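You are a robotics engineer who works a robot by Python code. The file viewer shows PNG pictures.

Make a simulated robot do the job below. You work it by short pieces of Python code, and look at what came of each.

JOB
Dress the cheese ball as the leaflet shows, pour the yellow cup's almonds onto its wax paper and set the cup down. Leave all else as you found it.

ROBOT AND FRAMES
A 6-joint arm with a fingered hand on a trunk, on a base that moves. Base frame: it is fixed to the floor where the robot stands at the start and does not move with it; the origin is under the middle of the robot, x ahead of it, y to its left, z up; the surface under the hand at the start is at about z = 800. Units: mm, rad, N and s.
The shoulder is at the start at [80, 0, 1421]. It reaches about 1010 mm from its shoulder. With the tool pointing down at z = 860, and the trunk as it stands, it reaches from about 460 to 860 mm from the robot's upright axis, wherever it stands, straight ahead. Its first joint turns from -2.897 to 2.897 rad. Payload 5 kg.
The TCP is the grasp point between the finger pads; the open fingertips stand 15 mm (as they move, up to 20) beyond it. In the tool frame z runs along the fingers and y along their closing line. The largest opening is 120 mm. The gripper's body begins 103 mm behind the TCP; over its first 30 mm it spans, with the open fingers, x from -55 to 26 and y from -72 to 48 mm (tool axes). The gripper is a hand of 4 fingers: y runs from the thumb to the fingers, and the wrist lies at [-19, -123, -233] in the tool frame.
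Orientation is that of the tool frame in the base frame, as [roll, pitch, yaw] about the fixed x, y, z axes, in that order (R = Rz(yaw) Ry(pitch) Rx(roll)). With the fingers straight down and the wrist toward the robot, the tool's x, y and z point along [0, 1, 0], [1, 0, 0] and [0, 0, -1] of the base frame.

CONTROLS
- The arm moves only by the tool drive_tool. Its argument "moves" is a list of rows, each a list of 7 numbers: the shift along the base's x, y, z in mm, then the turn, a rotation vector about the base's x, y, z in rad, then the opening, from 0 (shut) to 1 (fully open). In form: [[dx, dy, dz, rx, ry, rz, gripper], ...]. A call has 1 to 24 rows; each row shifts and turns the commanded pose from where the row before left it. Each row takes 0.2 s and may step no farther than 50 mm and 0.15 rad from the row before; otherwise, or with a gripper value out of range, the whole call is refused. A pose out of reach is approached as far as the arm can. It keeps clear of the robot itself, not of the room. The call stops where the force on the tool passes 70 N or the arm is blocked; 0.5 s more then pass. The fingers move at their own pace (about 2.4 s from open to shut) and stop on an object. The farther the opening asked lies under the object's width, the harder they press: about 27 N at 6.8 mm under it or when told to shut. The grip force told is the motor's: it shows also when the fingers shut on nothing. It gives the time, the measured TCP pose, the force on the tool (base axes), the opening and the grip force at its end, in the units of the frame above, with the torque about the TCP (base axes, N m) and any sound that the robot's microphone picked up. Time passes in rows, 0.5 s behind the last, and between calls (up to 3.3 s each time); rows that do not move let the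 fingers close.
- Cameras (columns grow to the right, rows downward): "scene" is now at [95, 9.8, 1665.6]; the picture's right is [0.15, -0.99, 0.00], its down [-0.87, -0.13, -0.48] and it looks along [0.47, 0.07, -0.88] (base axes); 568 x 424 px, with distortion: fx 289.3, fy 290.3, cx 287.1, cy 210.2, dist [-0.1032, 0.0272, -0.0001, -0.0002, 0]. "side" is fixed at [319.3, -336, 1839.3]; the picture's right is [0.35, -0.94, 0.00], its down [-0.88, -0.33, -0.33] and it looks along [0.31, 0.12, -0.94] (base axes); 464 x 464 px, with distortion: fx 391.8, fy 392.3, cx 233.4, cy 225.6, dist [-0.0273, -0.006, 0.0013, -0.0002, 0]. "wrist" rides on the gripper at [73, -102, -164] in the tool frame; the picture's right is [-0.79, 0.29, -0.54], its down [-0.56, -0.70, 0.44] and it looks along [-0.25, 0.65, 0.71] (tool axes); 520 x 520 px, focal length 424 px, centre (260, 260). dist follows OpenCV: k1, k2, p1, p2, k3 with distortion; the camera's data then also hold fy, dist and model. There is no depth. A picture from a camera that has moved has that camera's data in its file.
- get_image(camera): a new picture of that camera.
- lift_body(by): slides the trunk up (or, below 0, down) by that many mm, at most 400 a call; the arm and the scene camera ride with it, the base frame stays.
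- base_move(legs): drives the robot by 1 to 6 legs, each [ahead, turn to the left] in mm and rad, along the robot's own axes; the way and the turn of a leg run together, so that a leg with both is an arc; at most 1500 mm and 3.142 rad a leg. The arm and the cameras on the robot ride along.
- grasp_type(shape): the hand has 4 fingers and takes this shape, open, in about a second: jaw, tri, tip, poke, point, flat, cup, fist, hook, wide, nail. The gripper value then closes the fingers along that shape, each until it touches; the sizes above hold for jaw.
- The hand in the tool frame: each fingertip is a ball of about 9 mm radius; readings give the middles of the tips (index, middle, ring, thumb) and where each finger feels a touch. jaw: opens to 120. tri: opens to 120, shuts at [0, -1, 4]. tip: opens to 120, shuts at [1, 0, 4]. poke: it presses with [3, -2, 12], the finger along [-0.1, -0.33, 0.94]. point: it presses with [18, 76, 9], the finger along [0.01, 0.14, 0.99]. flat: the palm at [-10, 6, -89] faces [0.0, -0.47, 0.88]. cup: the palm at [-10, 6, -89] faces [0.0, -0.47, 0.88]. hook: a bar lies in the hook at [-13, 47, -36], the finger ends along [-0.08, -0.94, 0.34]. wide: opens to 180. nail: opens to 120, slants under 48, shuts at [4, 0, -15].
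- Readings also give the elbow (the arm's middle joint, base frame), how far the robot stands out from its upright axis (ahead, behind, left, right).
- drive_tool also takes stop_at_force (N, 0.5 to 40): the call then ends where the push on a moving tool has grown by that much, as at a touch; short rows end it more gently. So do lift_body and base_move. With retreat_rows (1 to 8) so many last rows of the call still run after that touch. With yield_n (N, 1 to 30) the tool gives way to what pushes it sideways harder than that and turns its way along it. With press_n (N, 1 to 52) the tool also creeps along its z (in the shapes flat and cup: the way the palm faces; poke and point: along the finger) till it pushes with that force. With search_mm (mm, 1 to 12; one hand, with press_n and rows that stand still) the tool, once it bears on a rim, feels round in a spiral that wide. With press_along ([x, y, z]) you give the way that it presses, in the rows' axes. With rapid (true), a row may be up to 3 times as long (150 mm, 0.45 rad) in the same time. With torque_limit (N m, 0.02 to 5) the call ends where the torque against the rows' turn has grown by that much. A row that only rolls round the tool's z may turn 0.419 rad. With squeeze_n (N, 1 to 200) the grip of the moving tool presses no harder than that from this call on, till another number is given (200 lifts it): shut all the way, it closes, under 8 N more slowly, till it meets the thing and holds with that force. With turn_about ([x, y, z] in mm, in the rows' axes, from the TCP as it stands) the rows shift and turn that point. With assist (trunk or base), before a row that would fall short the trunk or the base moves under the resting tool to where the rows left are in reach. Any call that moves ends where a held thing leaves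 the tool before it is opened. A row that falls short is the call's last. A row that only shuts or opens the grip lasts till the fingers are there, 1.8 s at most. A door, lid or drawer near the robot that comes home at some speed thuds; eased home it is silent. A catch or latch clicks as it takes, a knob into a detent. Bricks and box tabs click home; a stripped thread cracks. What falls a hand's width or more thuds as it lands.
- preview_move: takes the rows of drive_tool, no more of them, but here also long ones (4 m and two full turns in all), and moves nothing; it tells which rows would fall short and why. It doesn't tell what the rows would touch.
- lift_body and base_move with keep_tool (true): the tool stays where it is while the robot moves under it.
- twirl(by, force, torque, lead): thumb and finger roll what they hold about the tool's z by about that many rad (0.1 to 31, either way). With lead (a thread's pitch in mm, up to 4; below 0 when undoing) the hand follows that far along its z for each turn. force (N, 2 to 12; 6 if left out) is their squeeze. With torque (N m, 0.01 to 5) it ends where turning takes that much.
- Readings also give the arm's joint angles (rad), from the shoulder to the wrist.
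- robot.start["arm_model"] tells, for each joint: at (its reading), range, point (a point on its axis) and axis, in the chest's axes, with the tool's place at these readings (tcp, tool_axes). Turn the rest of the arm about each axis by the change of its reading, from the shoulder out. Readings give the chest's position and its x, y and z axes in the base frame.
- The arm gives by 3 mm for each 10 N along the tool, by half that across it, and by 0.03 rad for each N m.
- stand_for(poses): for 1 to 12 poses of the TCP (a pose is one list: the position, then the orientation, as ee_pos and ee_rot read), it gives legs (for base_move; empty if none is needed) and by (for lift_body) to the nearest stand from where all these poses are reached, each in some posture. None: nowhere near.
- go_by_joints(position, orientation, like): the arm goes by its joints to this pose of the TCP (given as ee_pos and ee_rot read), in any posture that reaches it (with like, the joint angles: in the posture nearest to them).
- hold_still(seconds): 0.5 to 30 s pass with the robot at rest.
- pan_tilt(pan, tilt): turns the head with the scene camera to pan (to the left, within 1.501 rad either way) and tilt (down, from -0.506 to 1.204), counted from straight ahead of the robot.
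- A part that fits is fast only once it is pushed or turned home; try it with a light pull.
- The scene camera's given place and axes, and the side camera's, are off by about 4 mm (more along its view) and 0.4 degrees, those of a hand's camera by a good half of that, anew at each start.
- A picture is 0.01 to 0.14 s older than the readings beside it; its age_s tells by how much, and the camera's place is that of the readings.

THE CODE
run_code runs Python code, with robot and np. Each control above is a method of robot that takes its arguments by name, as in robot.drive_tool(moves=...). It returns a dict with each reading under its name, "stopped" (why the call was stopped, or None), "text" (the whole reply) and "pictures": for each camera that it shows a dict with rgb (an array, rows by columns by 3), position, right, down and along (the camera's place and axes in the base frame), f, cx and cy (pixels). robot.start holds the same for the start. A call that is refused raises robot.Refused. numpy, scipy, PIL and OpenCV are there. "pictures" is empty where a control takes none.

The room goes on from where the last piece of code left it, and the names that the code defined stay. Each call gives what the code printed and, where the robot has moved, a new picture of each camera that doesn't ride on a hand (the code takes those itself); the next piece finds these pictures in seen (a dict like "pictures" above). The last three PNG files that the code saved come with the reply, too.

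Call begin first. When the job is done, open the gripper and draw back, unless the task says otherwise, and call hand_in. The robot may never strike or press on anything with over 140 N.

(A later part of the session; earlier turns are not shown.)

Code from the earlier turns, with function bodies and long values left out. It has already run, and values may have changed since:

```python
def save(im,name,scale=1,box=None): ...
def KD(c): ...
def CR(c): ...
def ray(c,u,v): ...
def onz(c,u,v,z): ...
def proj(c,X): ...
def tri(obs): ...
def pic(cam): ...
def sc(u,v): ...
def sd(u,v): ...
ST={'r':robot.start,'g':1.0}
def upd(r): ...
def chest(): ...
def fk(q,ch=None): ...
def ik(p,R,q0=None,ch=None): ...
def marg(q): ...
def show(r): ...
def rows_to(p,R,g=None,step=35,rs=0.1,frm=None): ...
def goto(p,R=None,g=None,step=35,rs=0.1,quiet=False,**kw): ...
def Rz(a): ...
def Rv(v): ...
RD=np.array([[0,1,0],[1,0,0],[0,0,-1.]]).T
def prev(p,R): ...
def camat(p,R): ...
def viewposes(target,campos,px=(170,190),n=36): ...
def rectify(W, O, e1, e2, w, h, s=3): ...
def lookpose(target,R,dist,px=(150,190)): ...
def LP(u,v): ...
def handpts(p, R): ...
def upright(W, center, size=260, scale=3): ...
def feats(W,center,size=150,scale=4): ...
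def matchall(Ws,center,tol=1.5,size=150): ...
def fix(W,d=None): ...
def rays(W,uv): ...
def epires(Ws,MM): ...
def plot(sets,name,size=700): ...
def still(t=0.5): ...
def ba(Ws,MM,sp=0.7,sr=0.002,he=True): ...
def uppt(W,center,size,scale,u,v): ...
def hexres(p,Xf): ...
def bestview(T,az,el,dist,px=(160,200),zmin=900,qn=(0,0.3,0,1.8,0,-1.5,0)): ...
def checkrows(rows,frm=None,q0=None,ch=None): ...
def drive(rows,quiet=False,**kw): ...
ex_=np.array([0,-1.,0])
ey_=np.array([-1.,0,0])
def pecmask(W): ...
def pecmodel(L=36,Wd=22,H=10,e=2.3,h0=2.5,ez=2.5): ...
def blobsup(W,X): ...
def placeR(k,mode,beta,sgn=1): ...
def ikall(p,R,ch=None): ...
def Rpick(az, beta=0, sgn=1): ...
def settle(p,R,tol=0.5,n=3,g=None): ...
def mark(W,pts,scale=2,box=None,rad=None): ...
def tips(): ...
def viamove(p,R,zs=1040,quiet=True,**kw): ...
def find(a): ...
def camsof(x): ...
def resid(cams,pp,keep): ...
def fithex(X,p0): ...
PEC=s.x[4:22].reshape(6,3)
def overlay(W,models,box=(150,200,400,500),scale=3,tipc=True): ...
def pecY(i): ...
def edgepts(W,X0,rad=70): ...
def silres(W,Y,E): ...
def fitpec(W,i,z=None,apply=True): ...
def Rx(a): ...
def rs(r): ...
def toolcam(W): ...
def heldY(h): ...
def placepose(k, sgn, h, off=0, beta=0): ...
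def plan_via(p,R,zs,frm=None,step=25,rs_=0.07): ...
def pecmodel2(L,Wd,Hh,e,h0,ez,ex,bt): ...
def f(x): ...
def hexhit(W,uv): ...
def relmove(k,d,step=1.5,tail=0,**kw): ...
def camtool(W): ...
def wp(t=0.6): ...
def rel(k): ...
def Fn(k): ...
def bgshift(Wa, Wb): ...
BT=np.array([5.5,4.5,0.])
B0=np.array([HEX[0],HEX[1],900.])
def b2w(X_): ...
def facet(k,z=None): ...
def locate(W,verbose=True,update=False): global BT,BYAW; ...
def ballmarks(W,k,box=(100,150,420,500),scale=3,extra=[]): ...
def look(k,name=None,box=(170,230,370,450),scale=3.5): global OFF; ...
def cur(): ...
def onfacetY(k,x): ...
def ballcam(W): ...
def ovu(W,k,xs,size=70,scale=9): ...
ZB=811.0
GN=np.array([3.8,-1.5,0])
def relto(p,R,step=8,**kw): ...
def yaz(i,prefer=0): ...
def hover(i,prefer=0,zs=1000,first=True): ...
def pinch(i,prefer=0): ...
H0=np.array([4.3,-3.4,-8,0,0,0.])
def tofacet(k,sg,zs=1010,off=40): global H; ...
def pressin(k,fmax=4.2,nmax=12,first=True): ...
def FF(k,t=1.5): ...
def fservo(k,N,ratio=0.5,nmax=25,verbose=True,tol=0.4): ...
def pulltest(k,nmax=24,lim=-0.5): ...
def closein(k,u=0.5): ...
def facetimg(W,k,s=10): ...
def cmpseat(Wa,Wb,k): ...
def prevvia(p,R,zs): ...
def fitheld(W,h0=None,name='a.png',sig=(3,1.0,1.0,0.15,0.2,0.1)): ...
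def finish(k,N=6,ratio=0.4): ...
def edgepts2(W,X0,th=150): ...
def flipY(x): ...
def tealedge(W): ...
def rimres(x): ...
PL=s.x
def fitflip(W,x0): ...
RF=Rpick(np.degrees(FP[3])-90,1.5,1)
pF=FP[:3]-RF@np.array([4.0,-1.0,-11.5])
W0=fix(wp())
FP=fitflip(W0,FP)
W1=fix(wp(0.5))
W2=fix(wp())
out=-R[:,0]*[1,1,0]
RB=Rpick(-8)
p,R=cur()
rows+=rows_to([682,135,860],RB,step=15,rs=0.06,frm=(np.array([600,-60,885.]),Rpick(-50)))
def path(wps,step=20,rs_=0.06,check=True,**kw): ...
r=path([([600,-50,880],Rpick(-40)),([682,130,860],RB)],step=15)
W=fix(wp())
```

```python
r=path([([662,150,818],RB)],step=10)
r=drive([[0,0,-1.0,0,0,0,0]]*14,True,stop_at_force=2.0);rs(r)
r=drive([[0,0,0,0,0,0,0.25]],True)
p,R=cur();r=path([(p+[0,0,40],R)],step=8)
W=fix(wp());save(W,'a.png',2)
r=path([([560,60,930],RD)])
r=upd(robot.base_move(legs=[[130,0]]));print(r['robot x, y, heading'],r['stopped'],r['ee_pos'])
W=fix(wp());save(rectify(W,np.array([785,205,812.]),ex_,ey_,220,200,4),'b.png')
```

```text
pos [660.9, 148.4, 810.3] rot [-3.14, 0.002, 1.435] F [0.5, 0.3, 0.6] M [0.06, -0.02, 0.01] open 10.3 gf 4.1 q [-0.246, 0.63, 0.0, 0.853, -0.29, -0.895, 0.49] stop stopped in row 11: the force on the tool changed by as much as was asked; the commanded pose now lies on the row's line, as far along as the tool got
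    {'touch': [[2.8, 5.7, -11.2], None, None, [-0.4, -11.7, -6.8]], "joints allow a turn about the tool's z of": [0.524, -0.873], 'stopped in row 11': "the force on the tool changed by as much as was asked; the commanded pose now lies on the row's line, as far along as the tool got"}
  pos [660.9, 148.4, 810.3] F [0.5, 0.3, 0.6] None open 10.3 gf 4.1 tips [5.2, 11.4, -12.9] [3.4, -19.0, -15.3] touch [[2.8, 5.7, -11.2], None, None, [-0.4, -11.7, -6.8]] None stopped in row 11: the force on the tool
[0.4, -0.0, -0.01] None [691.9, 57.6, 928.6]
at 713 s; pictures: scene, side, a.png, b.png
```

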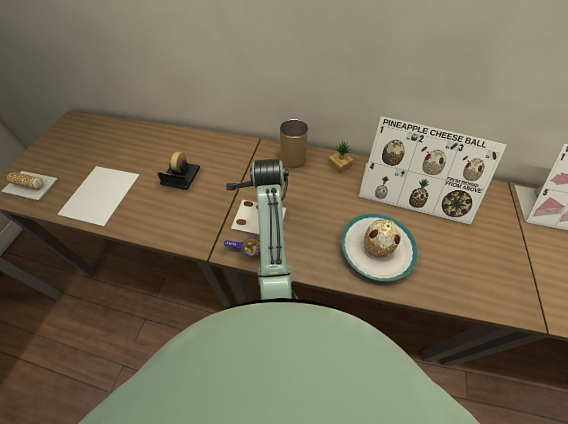

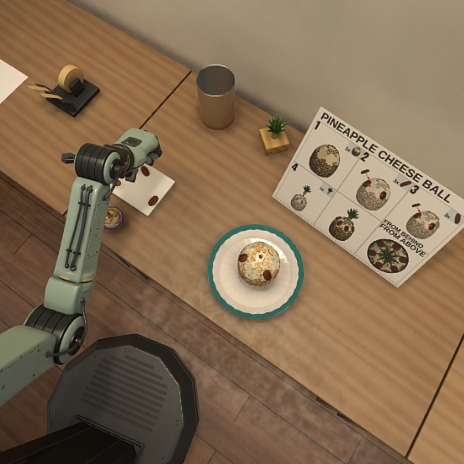

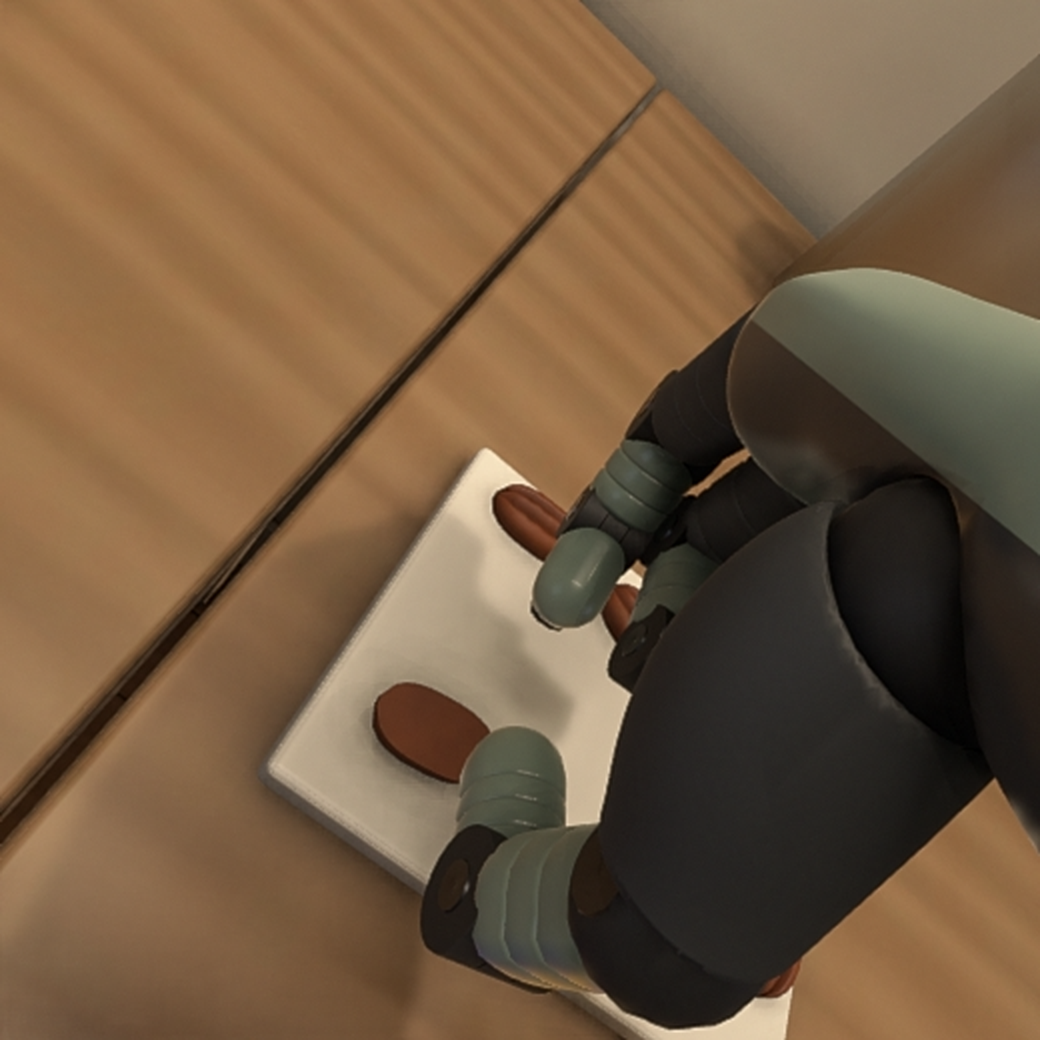

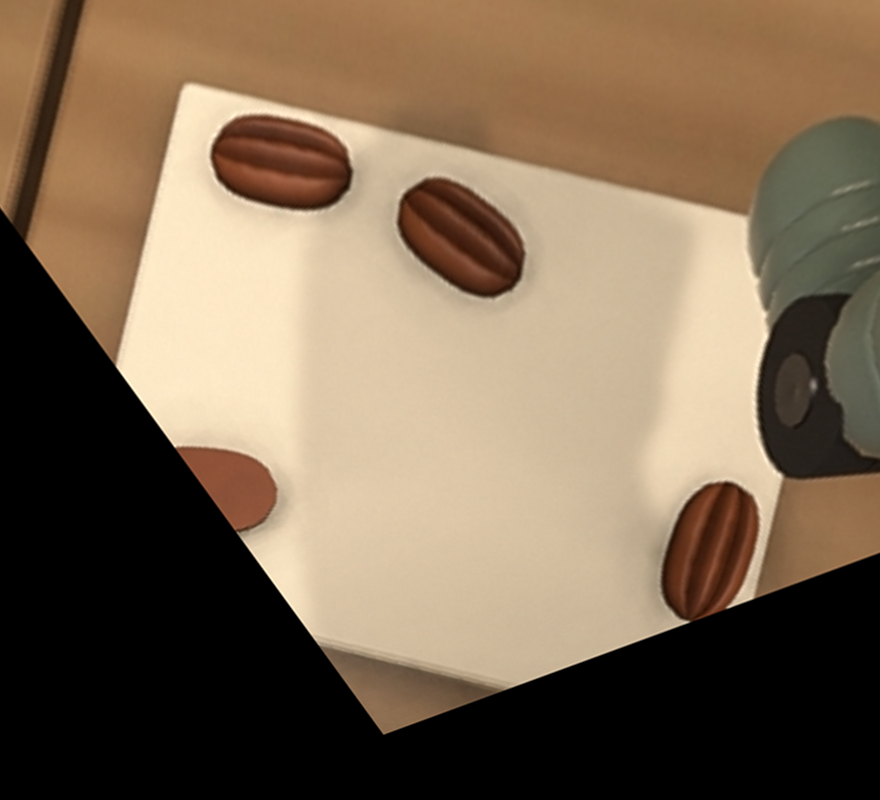

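```python
def hover(i,prefer=0,zs=1000,first=True,g=0.27):
    a,b,t=PEC[i];R=Rpick(yaz(i,prefer))
    if first:
        drive([[0,0,0,0,0,0,g]],True)
        r=viamove(np.array([a,b,ZB+26])-R@GN,R,zs=zs)
        if r['stopped']: return
    W=fix(wp());fitpec(W,i);ims=[overlay(W,[pecY(i)],(180,230,380,470),3,False)]
    a,b,t=PEC[i];R=Rpick(yaz(i,prefer))
    relto(np.array([a,b,ZB+8])-R@GN,R)
    W=fix(wp());fitpec(W,i);ims.append(overlay(W,[pecY(i)],(180,230,380,470),3,False))
    p,R=W['tool'];print('pecan in tool',R.T@(np.array([*PEC[i][:2],ZB])-p),'tips',ST['r']['fingertips'][0],ST['r']['fingertips'][3])
    save(np.hstack(ims),'a.png')
hover(1,zs=900,g=0.22)
```

```text
pec 1 [725.01  88.7   52.53] d [-0.72 -1.36  0.34] n 46 res 0.05 0.34
pec 1 [725.1  89.1  52.8] d [0.09 0.4  0.27] n 44 res 0.08 0.37
pecan in tool [ 3.93 -1.29  7.71] tips [5.1, 22.9, -14.5] [2.6, -22.9, -16.7]
at 720 s; pictures: scene, side, a.png
```

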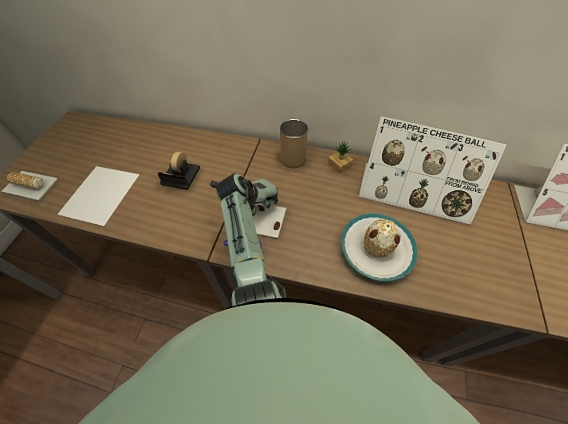

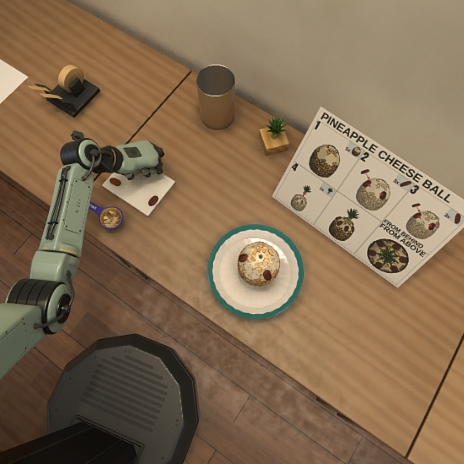

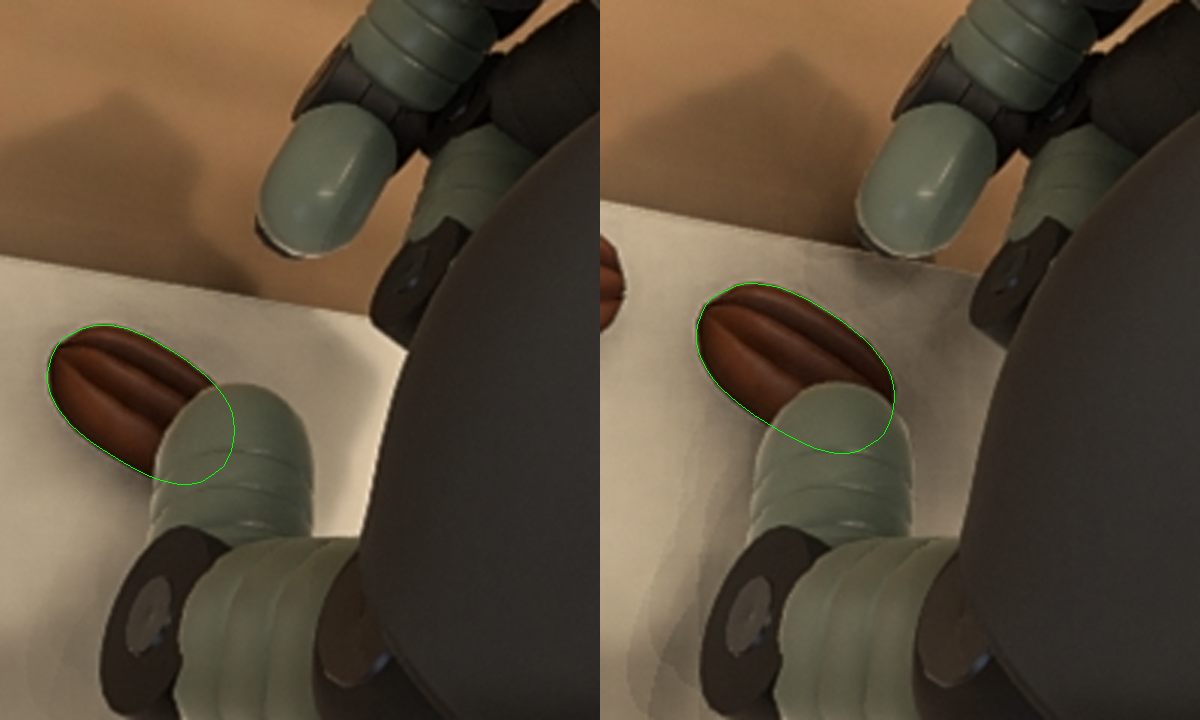

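```python
pinch(1)
r=drive([[0,0,8,0,0,0,0.0]]*4,True);rs(r)
import shutil;shutil.copy('b.png','c.png')
H=H0.copy();p,R=placepose(0,1,H,38);t=prevvia(p,R,1000);print(t)
if t.startswith('every') and ST['r']['opening']>8: h=tofacet(0,1,zs=1000,off=38)
```

```text
pos [724.2, 85.0, 807.7] F [1.3, 0.6, 2.6] [0.07, -0.25, 1.2] open 26.7 gf 0.0 tips [4.6, 22.1, -15.1] [2.6, -22.9, -16.7] touch [[8.8, 17.8, -6.1], None, None, None] None 
  pos [723.9, 85.0, 807.6] F [-1.0, -0.1, 3.4] [0.32, -0.16, 3.19] open 13.1 gf 4.8 tips [5.2, 14.1, -14.9] [2.3, -18.8, -15.8] touch [[2.7, 8.6, -8.3], None, None, [0.9, -10.6, -10.1]] None 
  pos [724.6, 85.5, 819.8] F [0.0, -0.2, 0.1] None open 12.4 gf 5.0 tips [5.2, 14.1, -14.9] [2.4, -18.3, -16.2] touch [[-0.7, 7.0, -7.3], None, None, [-0.8, -11.5, -7.6]] None 
  pos [724.7, 85.1, 819.7] F [0.2, -0.3, 0.1] [0.02, 0.14, 0.2] open 12.4 gf 4.4 tips [5.2, 14.1, -14.9] [2.4, -18.3, -16.2] touch [[0.7, 7.3, -7.4], None, None, [-1.6, -11.3, -6.7]] None 
  pos [724.2, 85.0, 852.3] F [0.4, -0.2, 0.1] None open 12.4 gf 5.1 tips [5.2, 14.1, -14.9] [2.4, -18.3, -16.2] touch [[0.0, 6.6, -7.0], None, None, [-0.8, -10.6, -7.2]] None 
every row is in reach
  pos [499.8, -294.3, 917.5] F [0.4, -0.5, -1.2] None open 11.8 gf 4.9 tips [5.2, 14.1, -14.9] [2.4, -18.3, -16.2] touch [[0.1, 6.8, -6.9], None, None, [-1.0, -10.9, -6.5]] None 
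locate 226 ball [ 9.45 -4.25 -1.18] yaw -1.54 res 0.15
rel [-2.09 -1.19 38.66] F(rt,up,n) [-0.02 -0.21  0.02] open 11.8 touch [[0.6, 6.8, -6.9], None, None, [-0.4, -10.5, -5.2]]
held [ 5.09 -2.88 -7.88] [ 1.42 -5.91 -1.63] n 89 sd 0.25
at 736 s; pictures: scene, side, c.png, b.png, a.png
```

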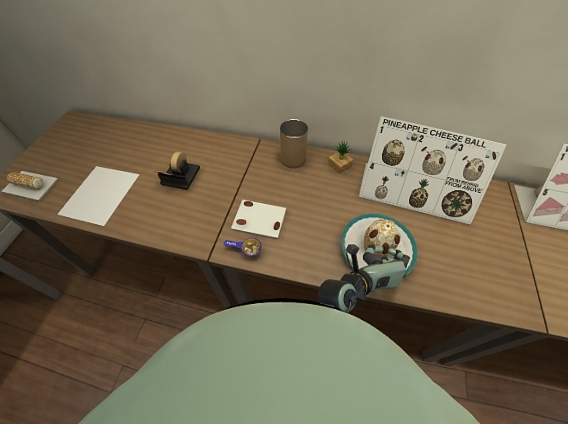

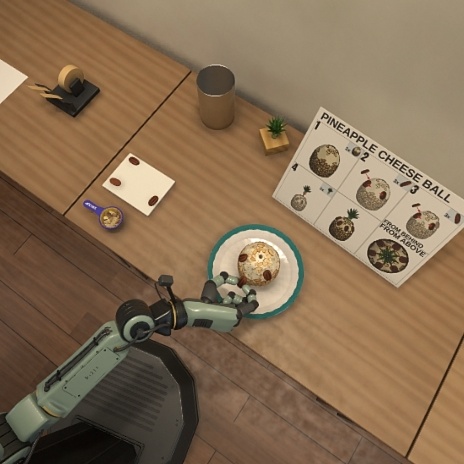

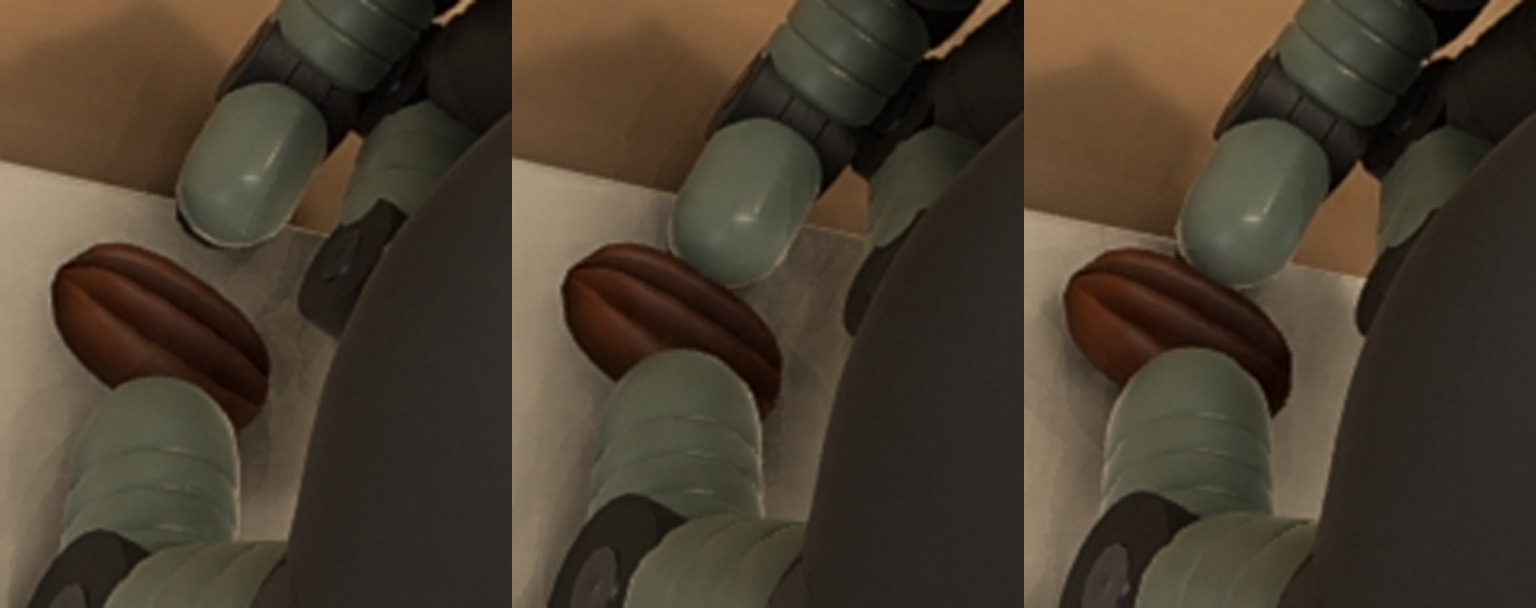

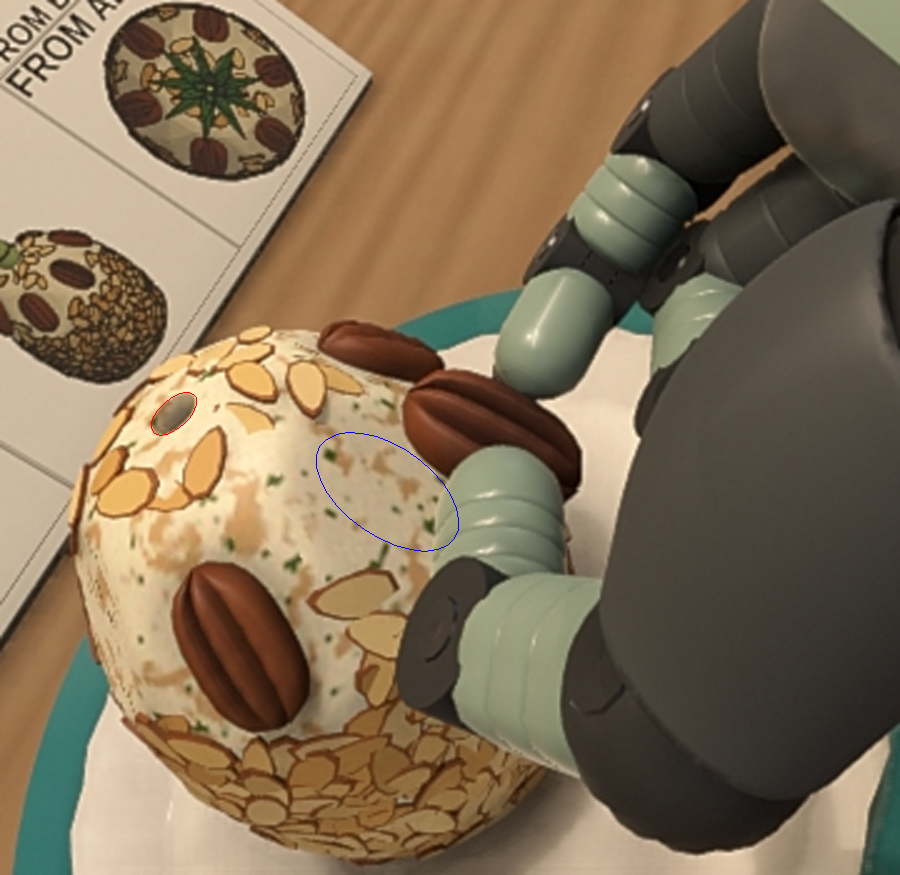

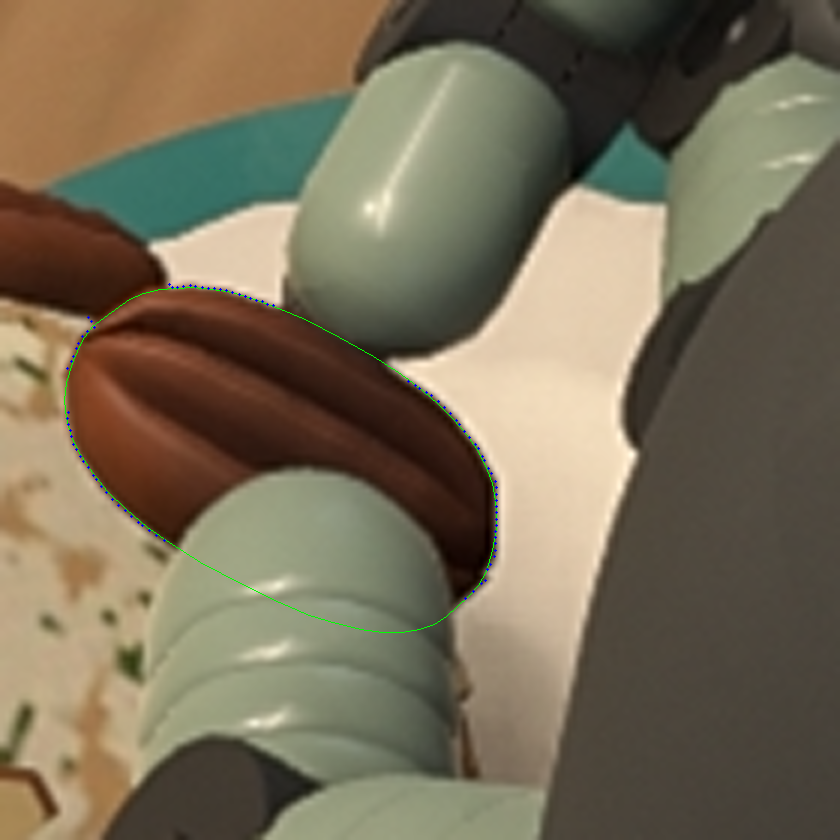

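```python
def sheartest(k,N=2.6,T=3.8,nmax=14):
    F=FF(k,0.5);best=0
    for i in range(nmax):
        r=relmove(k,[float(np.clip(0.1*F[0],-0.15,0.15)),float(np.clip(-0.2*(T-F[1]),-0.4,0.3)),0.45 if F[2]>N+2 else 0.25],step=1);F=FF(k,0.8);print('ease',i,F)
        if F[2]>0.5: best=max(best,F[1]/F[2])
        if F[2]<N+0.3 or best>1.25: break
    return F
H=np.r_[h[:2],-7.8,0,0,0]
im0=closein(0,u=0.2)
F=fservo(0,8.5,ratio=0.55,verbose=False);print(F);still(1.5)
Wq1,im1=look(0)
F=sheartest(0)
Wq2,im2=look(0)
save(np.hstack([im1,im2]),'a.png');save(cmpseat(Wq1,Wq2,0),'b.png',0.8)
```

```text
locate 99 ball [12.3  -2.7  -0.28] yaw -1.52 res 0.22
rel [2.04 0.64 9.29] F(rt,up,n) [-0.06  0.32  0.33] open 11.8 touch [[-0.1, 6.9, -7.2], None, None, [-1.0, -11.6, -5.9]]
locate 91 ball [10.99 -3.92  1.5 ] yaw -1.48 res 0.21
rel [-0.08 -0.33  4.46] F(rt,up,n) [ 0.31 -0.08 -0.19] open 11.8 touch [[0.7, 7.5, -6.8], None, None, [-1.2, -10.8, -6.4]]
locate 80 ball [11.11 -3.35 -0.18] yaw -1.67 res 0.27
rel [ 0.31 -0.06  0.92] F(rt,up,n) [-0.13  0.08  0.71] open 11.8 touch [[-0.4, 7.6, -7.2], None, None, [-0.5, -10.6, -7.0]]
[-0.14  4.27  8.64]
locate 82 ball [12.59 -4.03  0.97] yaw -1.57 res 0.26
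rel [ 0.54 -1.09 -1.88] F(rt,up,n) [-0.24  4.46  8.29] open 12.9 touch [[2.2, 7.4, -7.9], None, None, [0.3, -11.9, -9.0]]
ease 0 [-0.89  3.36  7.04]
ease 1 [0.53 3.56 6.53]
ease 2 [0.62 4.32 4.87]
ease 3 [-1.22  4.34  5.14]
ease 4 [0.42 2.95 3.9 ]
ease 5 [0.38 2.82 3.71]
ease 6 [0.2  3.77 2.57]
locate 91 ball [12.68 -4.08  1.02] yaw -1.55 res 0.25
rel [ 0.56 -1.32 -1.4 ] F(rt,up,n) [0.14 3.9  2.34] open 12.2 touch [[1.8, 6.7, -7.7], None, None, [1.0, -11.2, -9.2]]
at 770 s; pictures: scene, side, a.png, b.png
```

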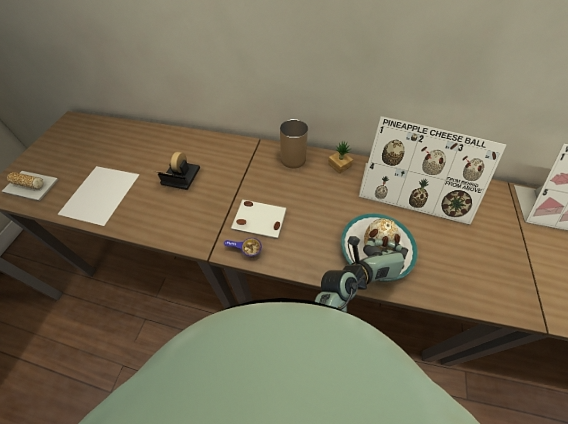

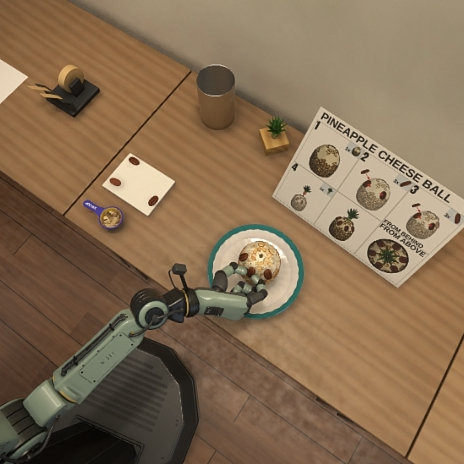

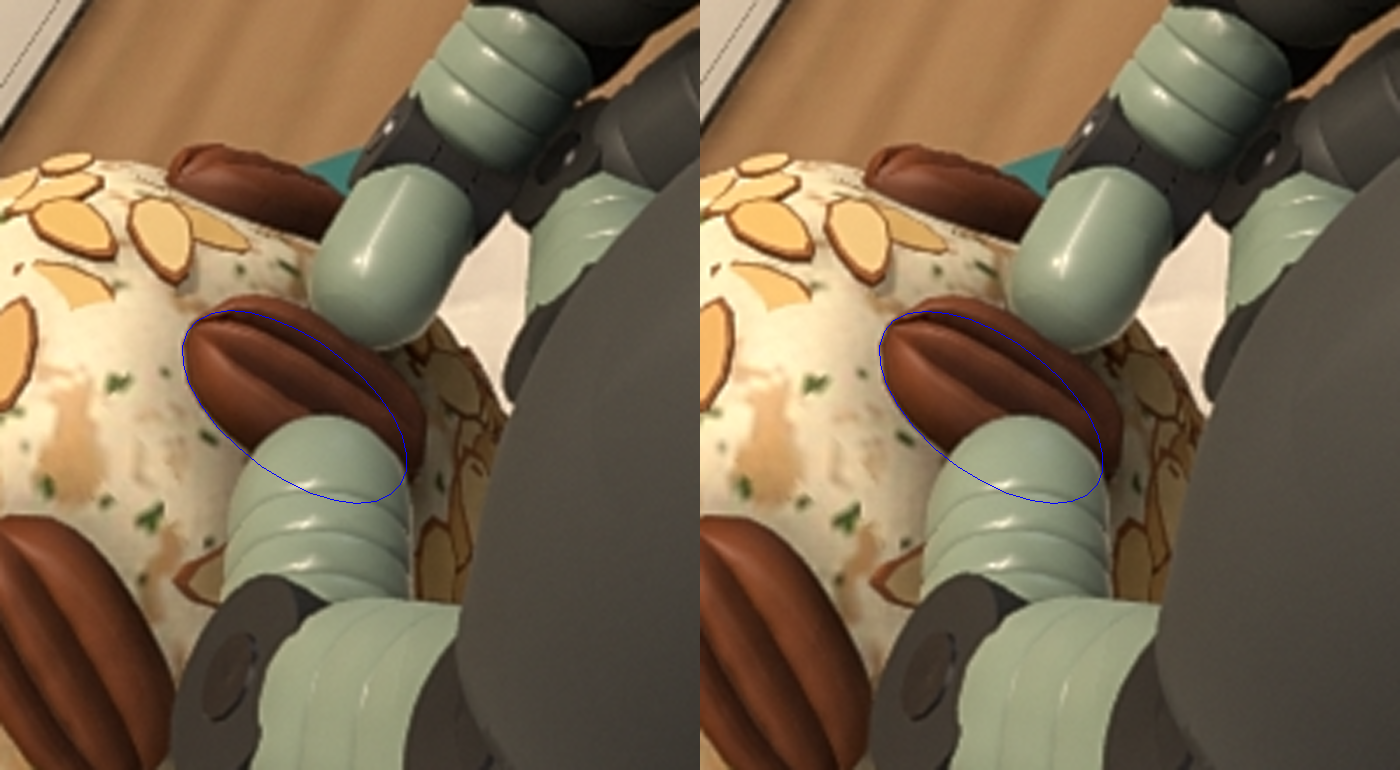

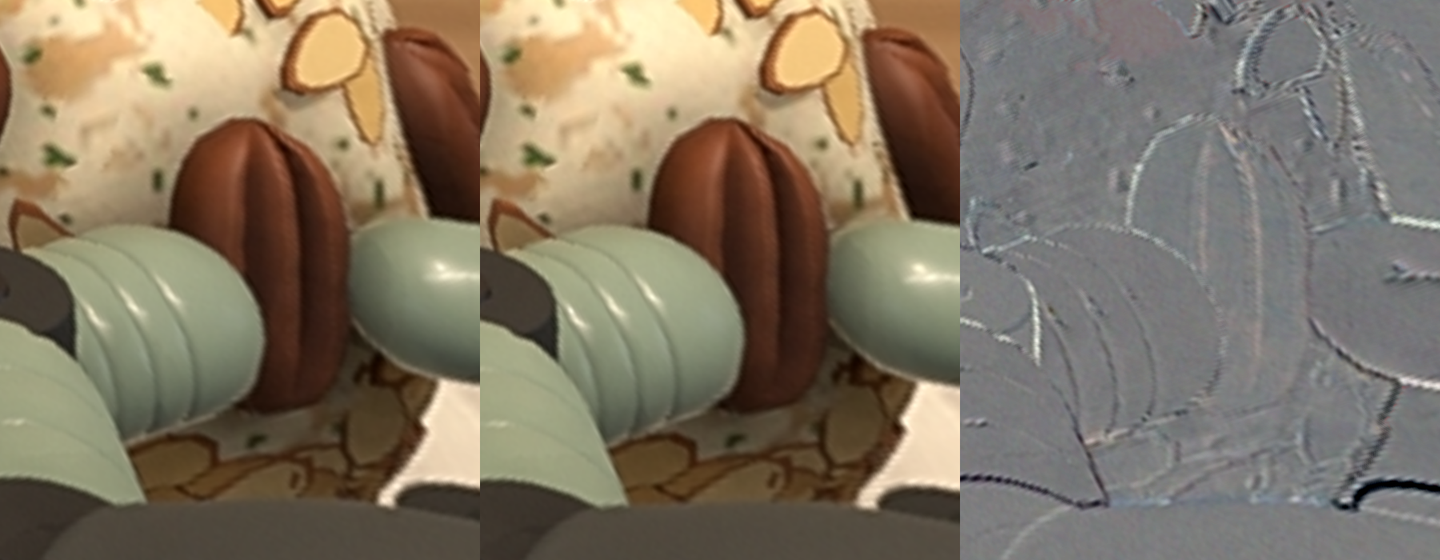

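```python
def letgo(k,N=4.8):
    F=FF(k,0.5)
    for i in range(8):
        if F[2]>N-0.3: break
        relmove(k,[float(np.clip(0.1*F[0],-0.15,0.15)),float(np.clip(0.15*(F[1]-2.8),-0.2,0.3)),-0.4],step=1);F=FF(k,0.5)
    print('before opening',F)
    r=drive([[0,0,0,0,0,0,0.2]],True)
    W,im2=look(k)
    relmove(k,[0,0,10],step=2);relmove(k,[0,0,28],step=7)
    W,im3=look(k)
    save(np.hstack([im2,im3]),'a.png')
letgo(0)
```

```text
before opening [-0.52  1.99  5.05]
locate 153 ball [13.68 -3.86 -0.29] yaw -1.31 res 0.17
rel [ 0.58 -1.07 -1.13] F(rt,up,n) [ 0.1  -0.06  0.17] open 25.2 touch [[7.4, 16.8, -5.2], None, None, None]
locate 257 ball [13.39 -4.76 -0.09] yaw -1.35 res 0.14
rel [ 0.3  -2.89 34.56] F(rt,up,n) [-0.28 -0.01  0.32] open 24.2 touch None
at 779 s; pictures: scene, side, a.png
```

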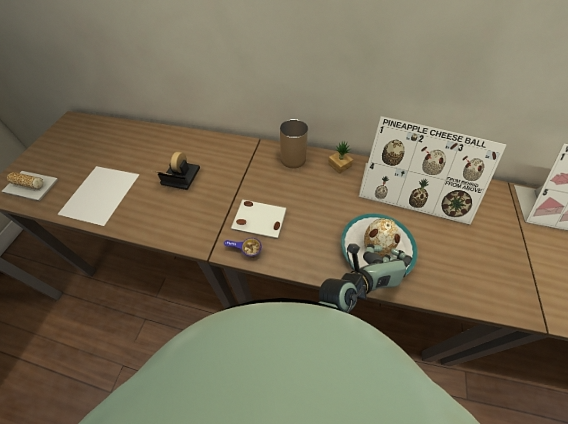

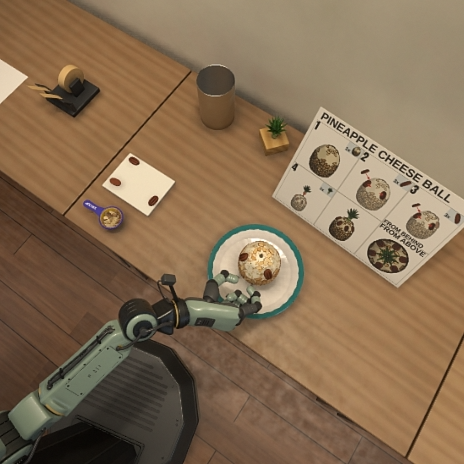

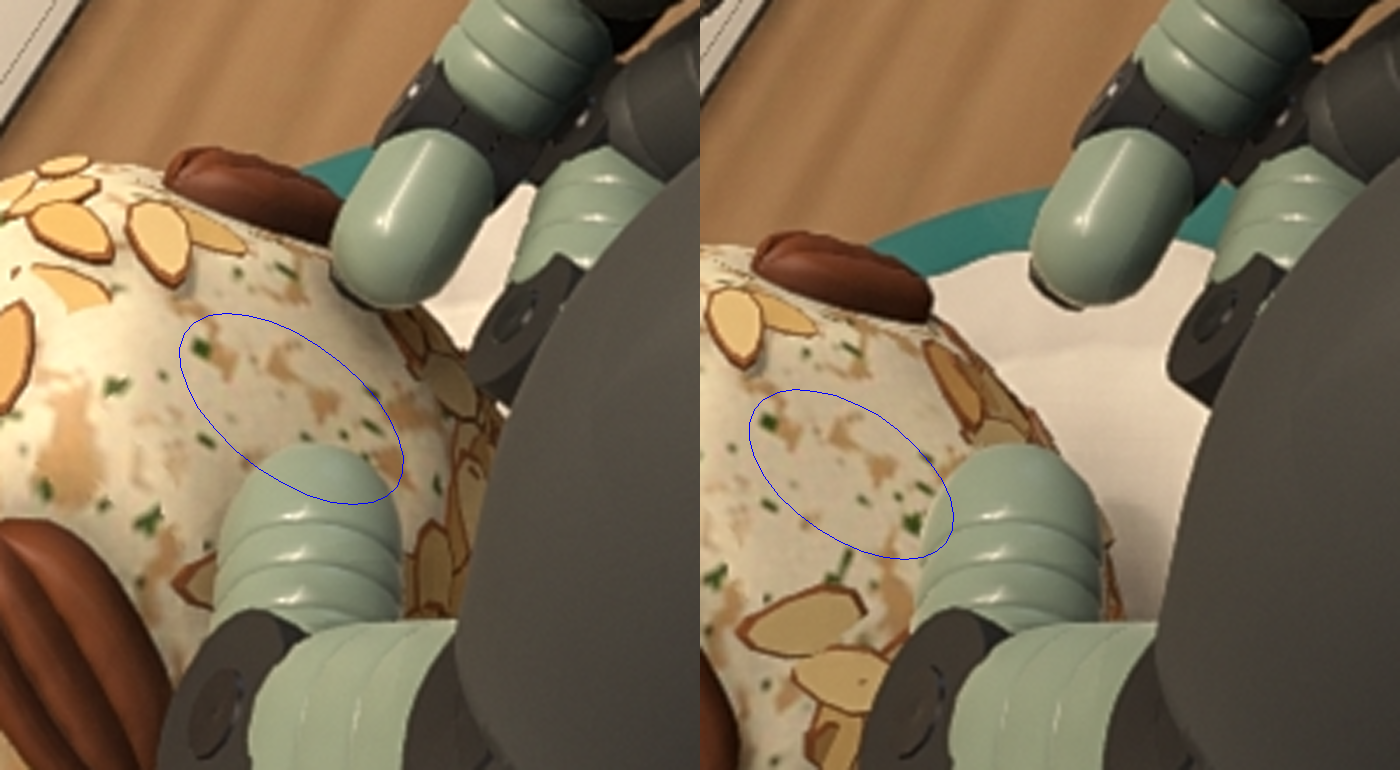

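```python
r=path([(cur()[0]+[-10,0,70],None)])
b=bestview(np.array([500,-300,820.]),175,55,330,px=(150,230),zmin=900,qn=(0.6,0.3,0,1.8,0,-1.5,0))
print(b[1],b[3],prevvia(b[1],b[2],1000))
r=viamove(b[1],b[2],zs=1000)
W=fix(wp());locate(W,update=True);save(W,'a.png',2)
```

```text
[ 386.17 -354.91  911.23] [ 1.11  0.15  0.    1.9   0.52 -1.69 -0.6 ] every row is in reach
locate 440 ball [13.97 -5.2  -0.88] yaw -1.46 res 0.09
at 787 s; pictures: scene, side, a.png
```

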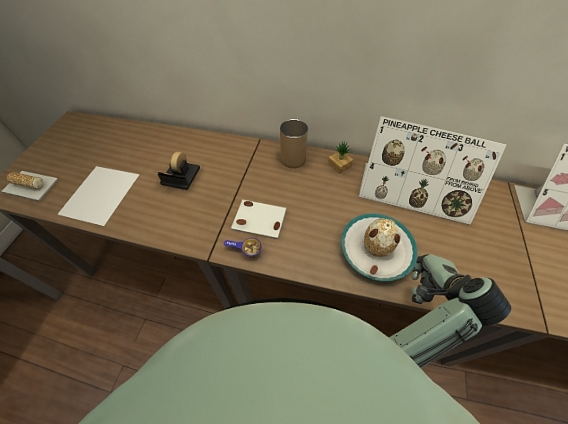

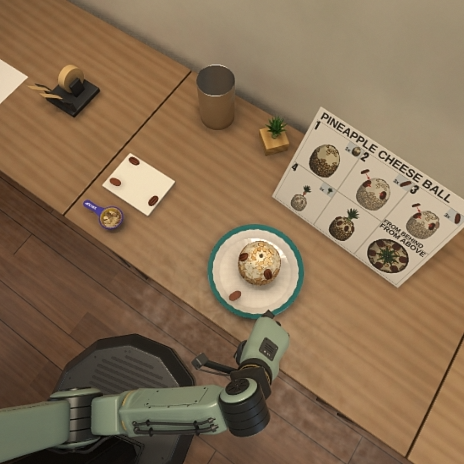

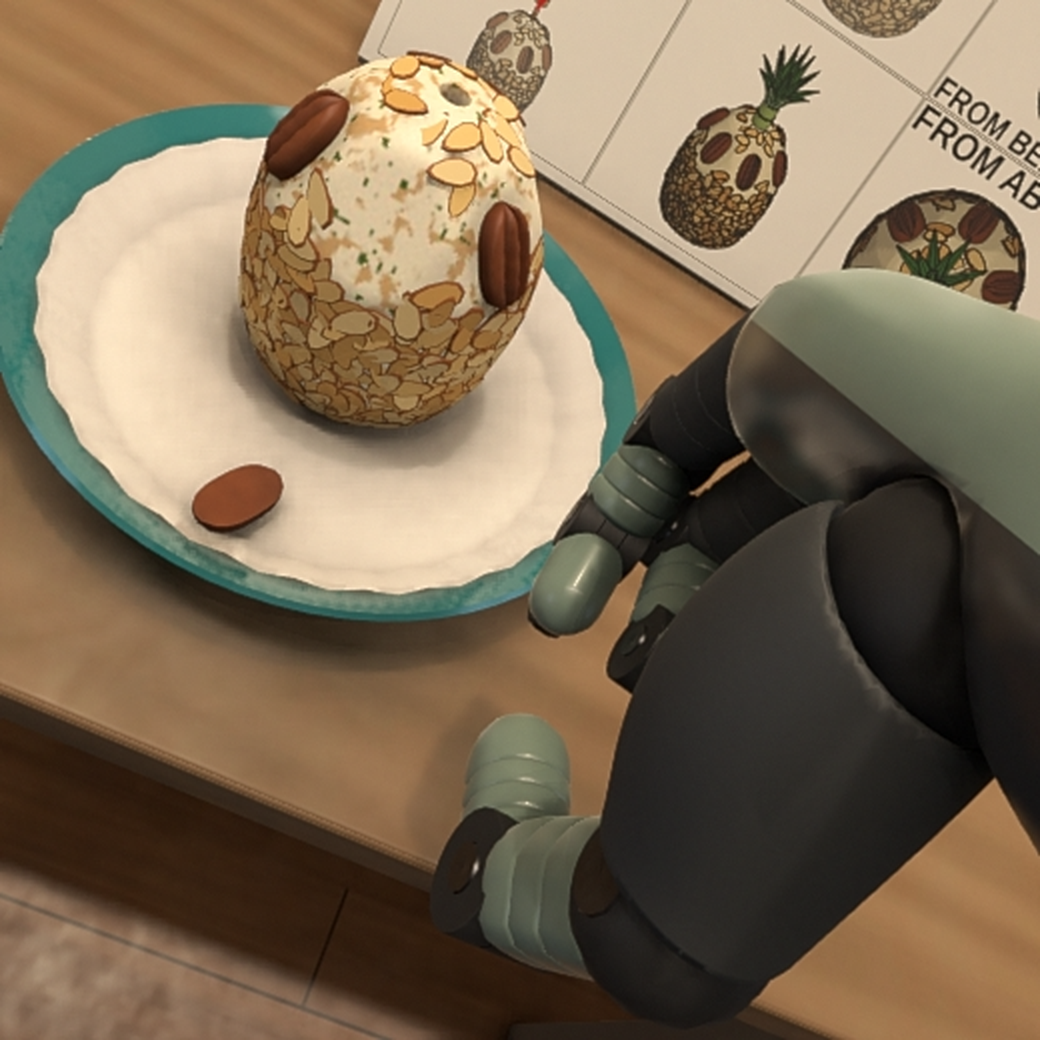

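```python
W2=ballcam(W)
Xc=onz(W2,237/2,497/2,816.7);print(Xc)
FP=fitflip(W2,np.r_[Xc,np.radians(-30),0,0]);FP=fitflip(W2,FP)
RF=Rpick(np.degrees(FP[3])-90,1.5,1)
pF=FP[:3]-RF@np.array([4.0,-1.0,-11.5])
print(pF,np.hypot(*(FP[:2]-PL[:2])),np.hypot(*(FP[:2]-(B0+BT)[:2])))
for bx,dz in [(0,0),(0,130),(-130,0),(-130,100)]:
    ch=(np.array([bx,0,1420.+dz]),np.eye(3))
    print(bx,dz,[ik(pF+[0,0,h_],RF,[0.3,0.4,0,1.4,-0.6,-1.7,1.7],ch) for h_ in (0,70)])
```

```text
[ 477.34 -283.13  816.7 ]
flip [ 479.23 -283.3   816.7 ] [-34.28  -7.96   8.76] 105 0.72
flip [ 479.26 -283.26  816.7 ] [-33.84  -9.01   9.05] 105 0.29
[ 475.13 -281.7   805.31] 79.67080275462784 96.11615871242216
0 0 [(array([ 0.36,  0.26,  0.  ,  1.43, -0.64, -1.82,  1.67]), np.float64(1.8368671109107372e-13)), (array([ 0.36,  0.28,  0.  ,  1.61, -0.69, -1.98,  1.54]), np.float64(2.9496003180210616e-13))]
0 130 [(array([ 0.36,  0.34,  0.  ,  0.92, -0.62, -1.48,  1.92]), np.float64(2.3570476696774876e-12)), (array([ 0.36,  0.27,  0.  ,  1.23, -0.62, -1.68,  1.78]), np.float64(7.1350765705014925e-12))]
-130 0 [(array([ 0.29,  0.64,  0.  ,  0.81, -0.61, -1.68,  1.87]), np.float64(3.355158460619711e-13)), (array([ 0.29,  0.61,  0.  ,  1.07, -0.64, -1.86,  1.73]), np.float64(2.92426977582519e-13))]
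-130 100 [(array([ 0.29,  0.8 ,  0.  ,  0.21, -0.63, -1.25,  2.13]), np.float64(15.935092145811337)), (array([ 0.29,  0.68,  0.  ,  0.64, -0.6 , -1.57,  1.94]), np.float64(2.6441789489121076e-12))]
at 787 s; pictures: none, as the robot has not moved
```

```python
r=upd(robot.lift_body(by=110));print(r['ee_pos'],r['chest position'],r['stopped'])
drive([[0,0,0,0,0,0,0.24]],True)
r=path([([420,-290,960],Rpick(-50)),([440,-265,900],RF),(pF+[-8,4,45],RF)],step=20)
W=fix(wp());FP=fitflip(W,FP)
RF=Rpick(np.degrees(FP[3])-90,2.5,1);pF=FP[:3]-RF@np.array([3.0,-1.0,-11.5])
relto(pF+[0,0,12],RF,step=5,stop_at_force=4)
W=fix(wp());FP=fitflip(W,FP);im0=overlay(W,[flipY(FP)],(180,230,380,470),3,False)
RF=Rpick(np.degrees(FP[3])-90,2.5,1);pF=FP[:3]-RF@np.array([3.0,-1.0,-11.5])
relto(pF,RF,step=2,stop_at_force=3)
W=fix(wp());FP=fitflip(W,FP);im1=overlay(W,[flipY(FP)],(180,230,380,470),3,False);rs(ST['r'])
p,R=W['tool'];print(R.T@(FP[:3]-p))
save(np.hstack([im0,im1]),'a.png')
```

```text
[384.3, -354.2, 1021.4] [1.6, -0.9, 1527.6] None
flip [ 477.52 -282.34  816.7 ] [-36.34  -5.81   6.46] 129 0.4
flip [ 551.74 -260.56  816.7 ] [31376.23    71.93   173.71] 298 9.87
pos [501.5, -276.7, 814.6] rot [3.139, 0.045, -0.084] F [-0.7, -0.1, 0.3] M [-0.02, -0.01, -0.04] open 28.5 gf 0.1 q [0.339, 0.199, 0.0, 1.223, -0.656, -1.332, 1.426] stop stopped in row 16: the force on the tool changed by as much as was asked; the commanded pose now lies on the row's line, as far along as the tool got
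    {"joints allow a turn about the tool's z of": [1.047, -2.793], 'stopped in row 16': "the force on the tool changed by as much as was asked; the commanded pose now lies on the row's line, as far along as the tool got"}
flip [ 562.17 -299.04  816.7 ] [29397.83    46.92   150.84] 486 14.42
  pos [501.4, -276.7, 814.9] F [0.4, -0.2, 0.3] [-0.32, -0.03, -0.06] open 28.5 gf 0.0 tips [4.2, 23.4, -15.5] [2.9, -24.3, -15.1] touch None None 
[62.42 17.65 -4.75]
at 805 s; pictures: scene, side, a.png
```

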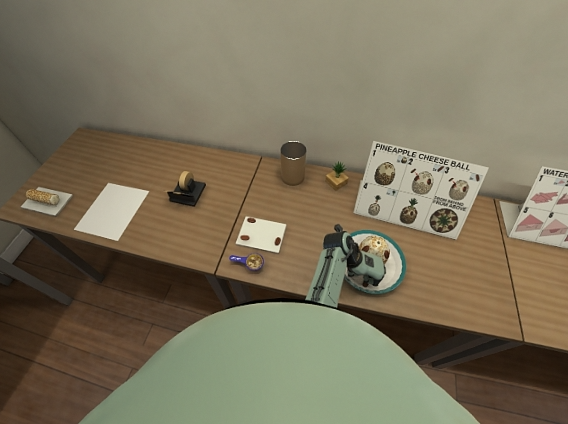

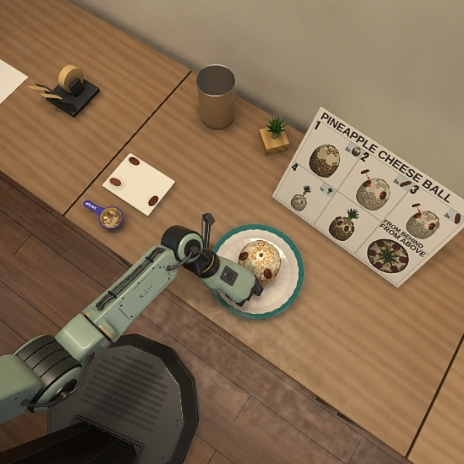

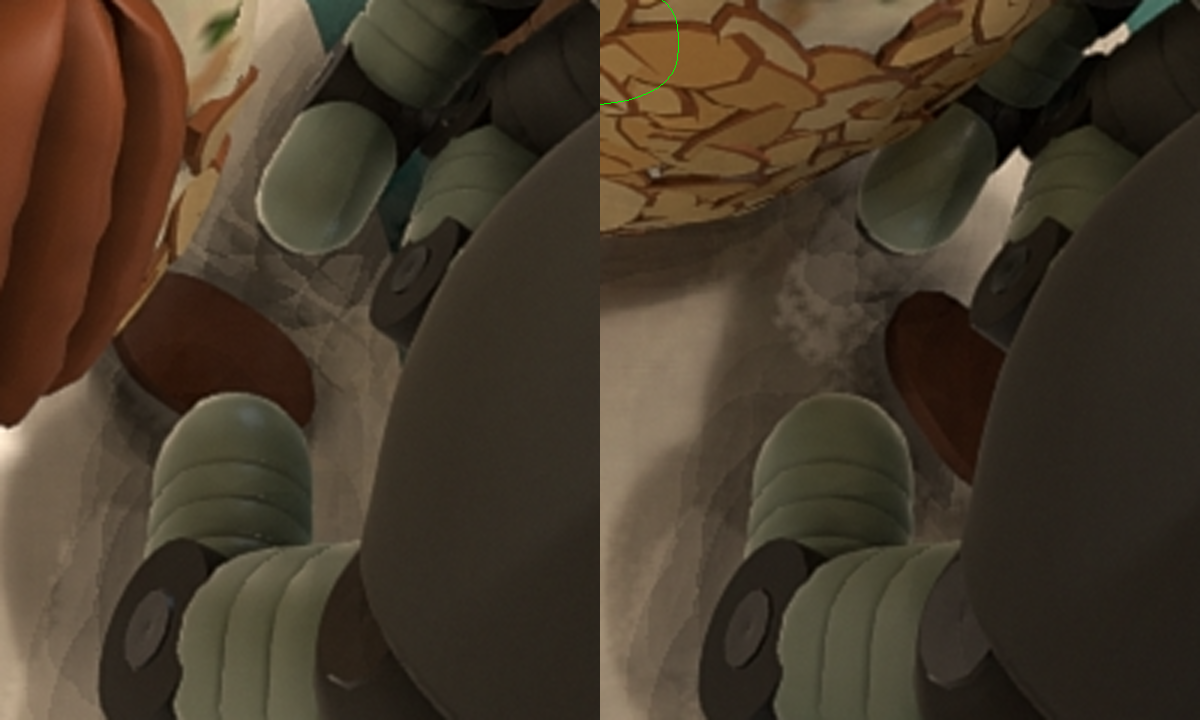

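```python
FP=np.r_[478.2,-282.6,816.7,np.radians([-35.5,-6,6.5])]
RF=Rpick(np.degrees(FP[3])-90,2.0,1);pF=FP[:3]-RF@np.array([3.5,-1.0,-11.5])
r=path([(pF+[0,0,12],RF)],step=3,rs_=0.04,stop_at_force=3);rs(r)
r=path([(pF+[-8,4,45],RF)],step=6,stop_at_force=3);rs(r)
W=fix(wp());locate(W)
save(overlay(W,[flipY(FP)],(0,100,420,520),2.4,False),'a.png');save(pic('side'),'b.png',6,(195,215,315,330))
```

```text
pos [472.6, -280.1, 817.2] F [-0.2, -0.6, 0.2] None open 28.5 gf 0.1 tips [4.2, 23.4, -15.5] [2.9, -24.3, -15.1] touch None None 
  pos [468.4, -277.2, 850.4] F [-0.1, -0.7, -0.2] None open 28.5 gf 0.0 tips [4.2, 23.4, -15.5] [2.9, -24.3, -15.1] touch None None 
locate 25 ball [14.97 -3.88 -0.42] yaw -2.51 res 0.35
at 810 s; pictures: scene, side, a.png, b.png
```

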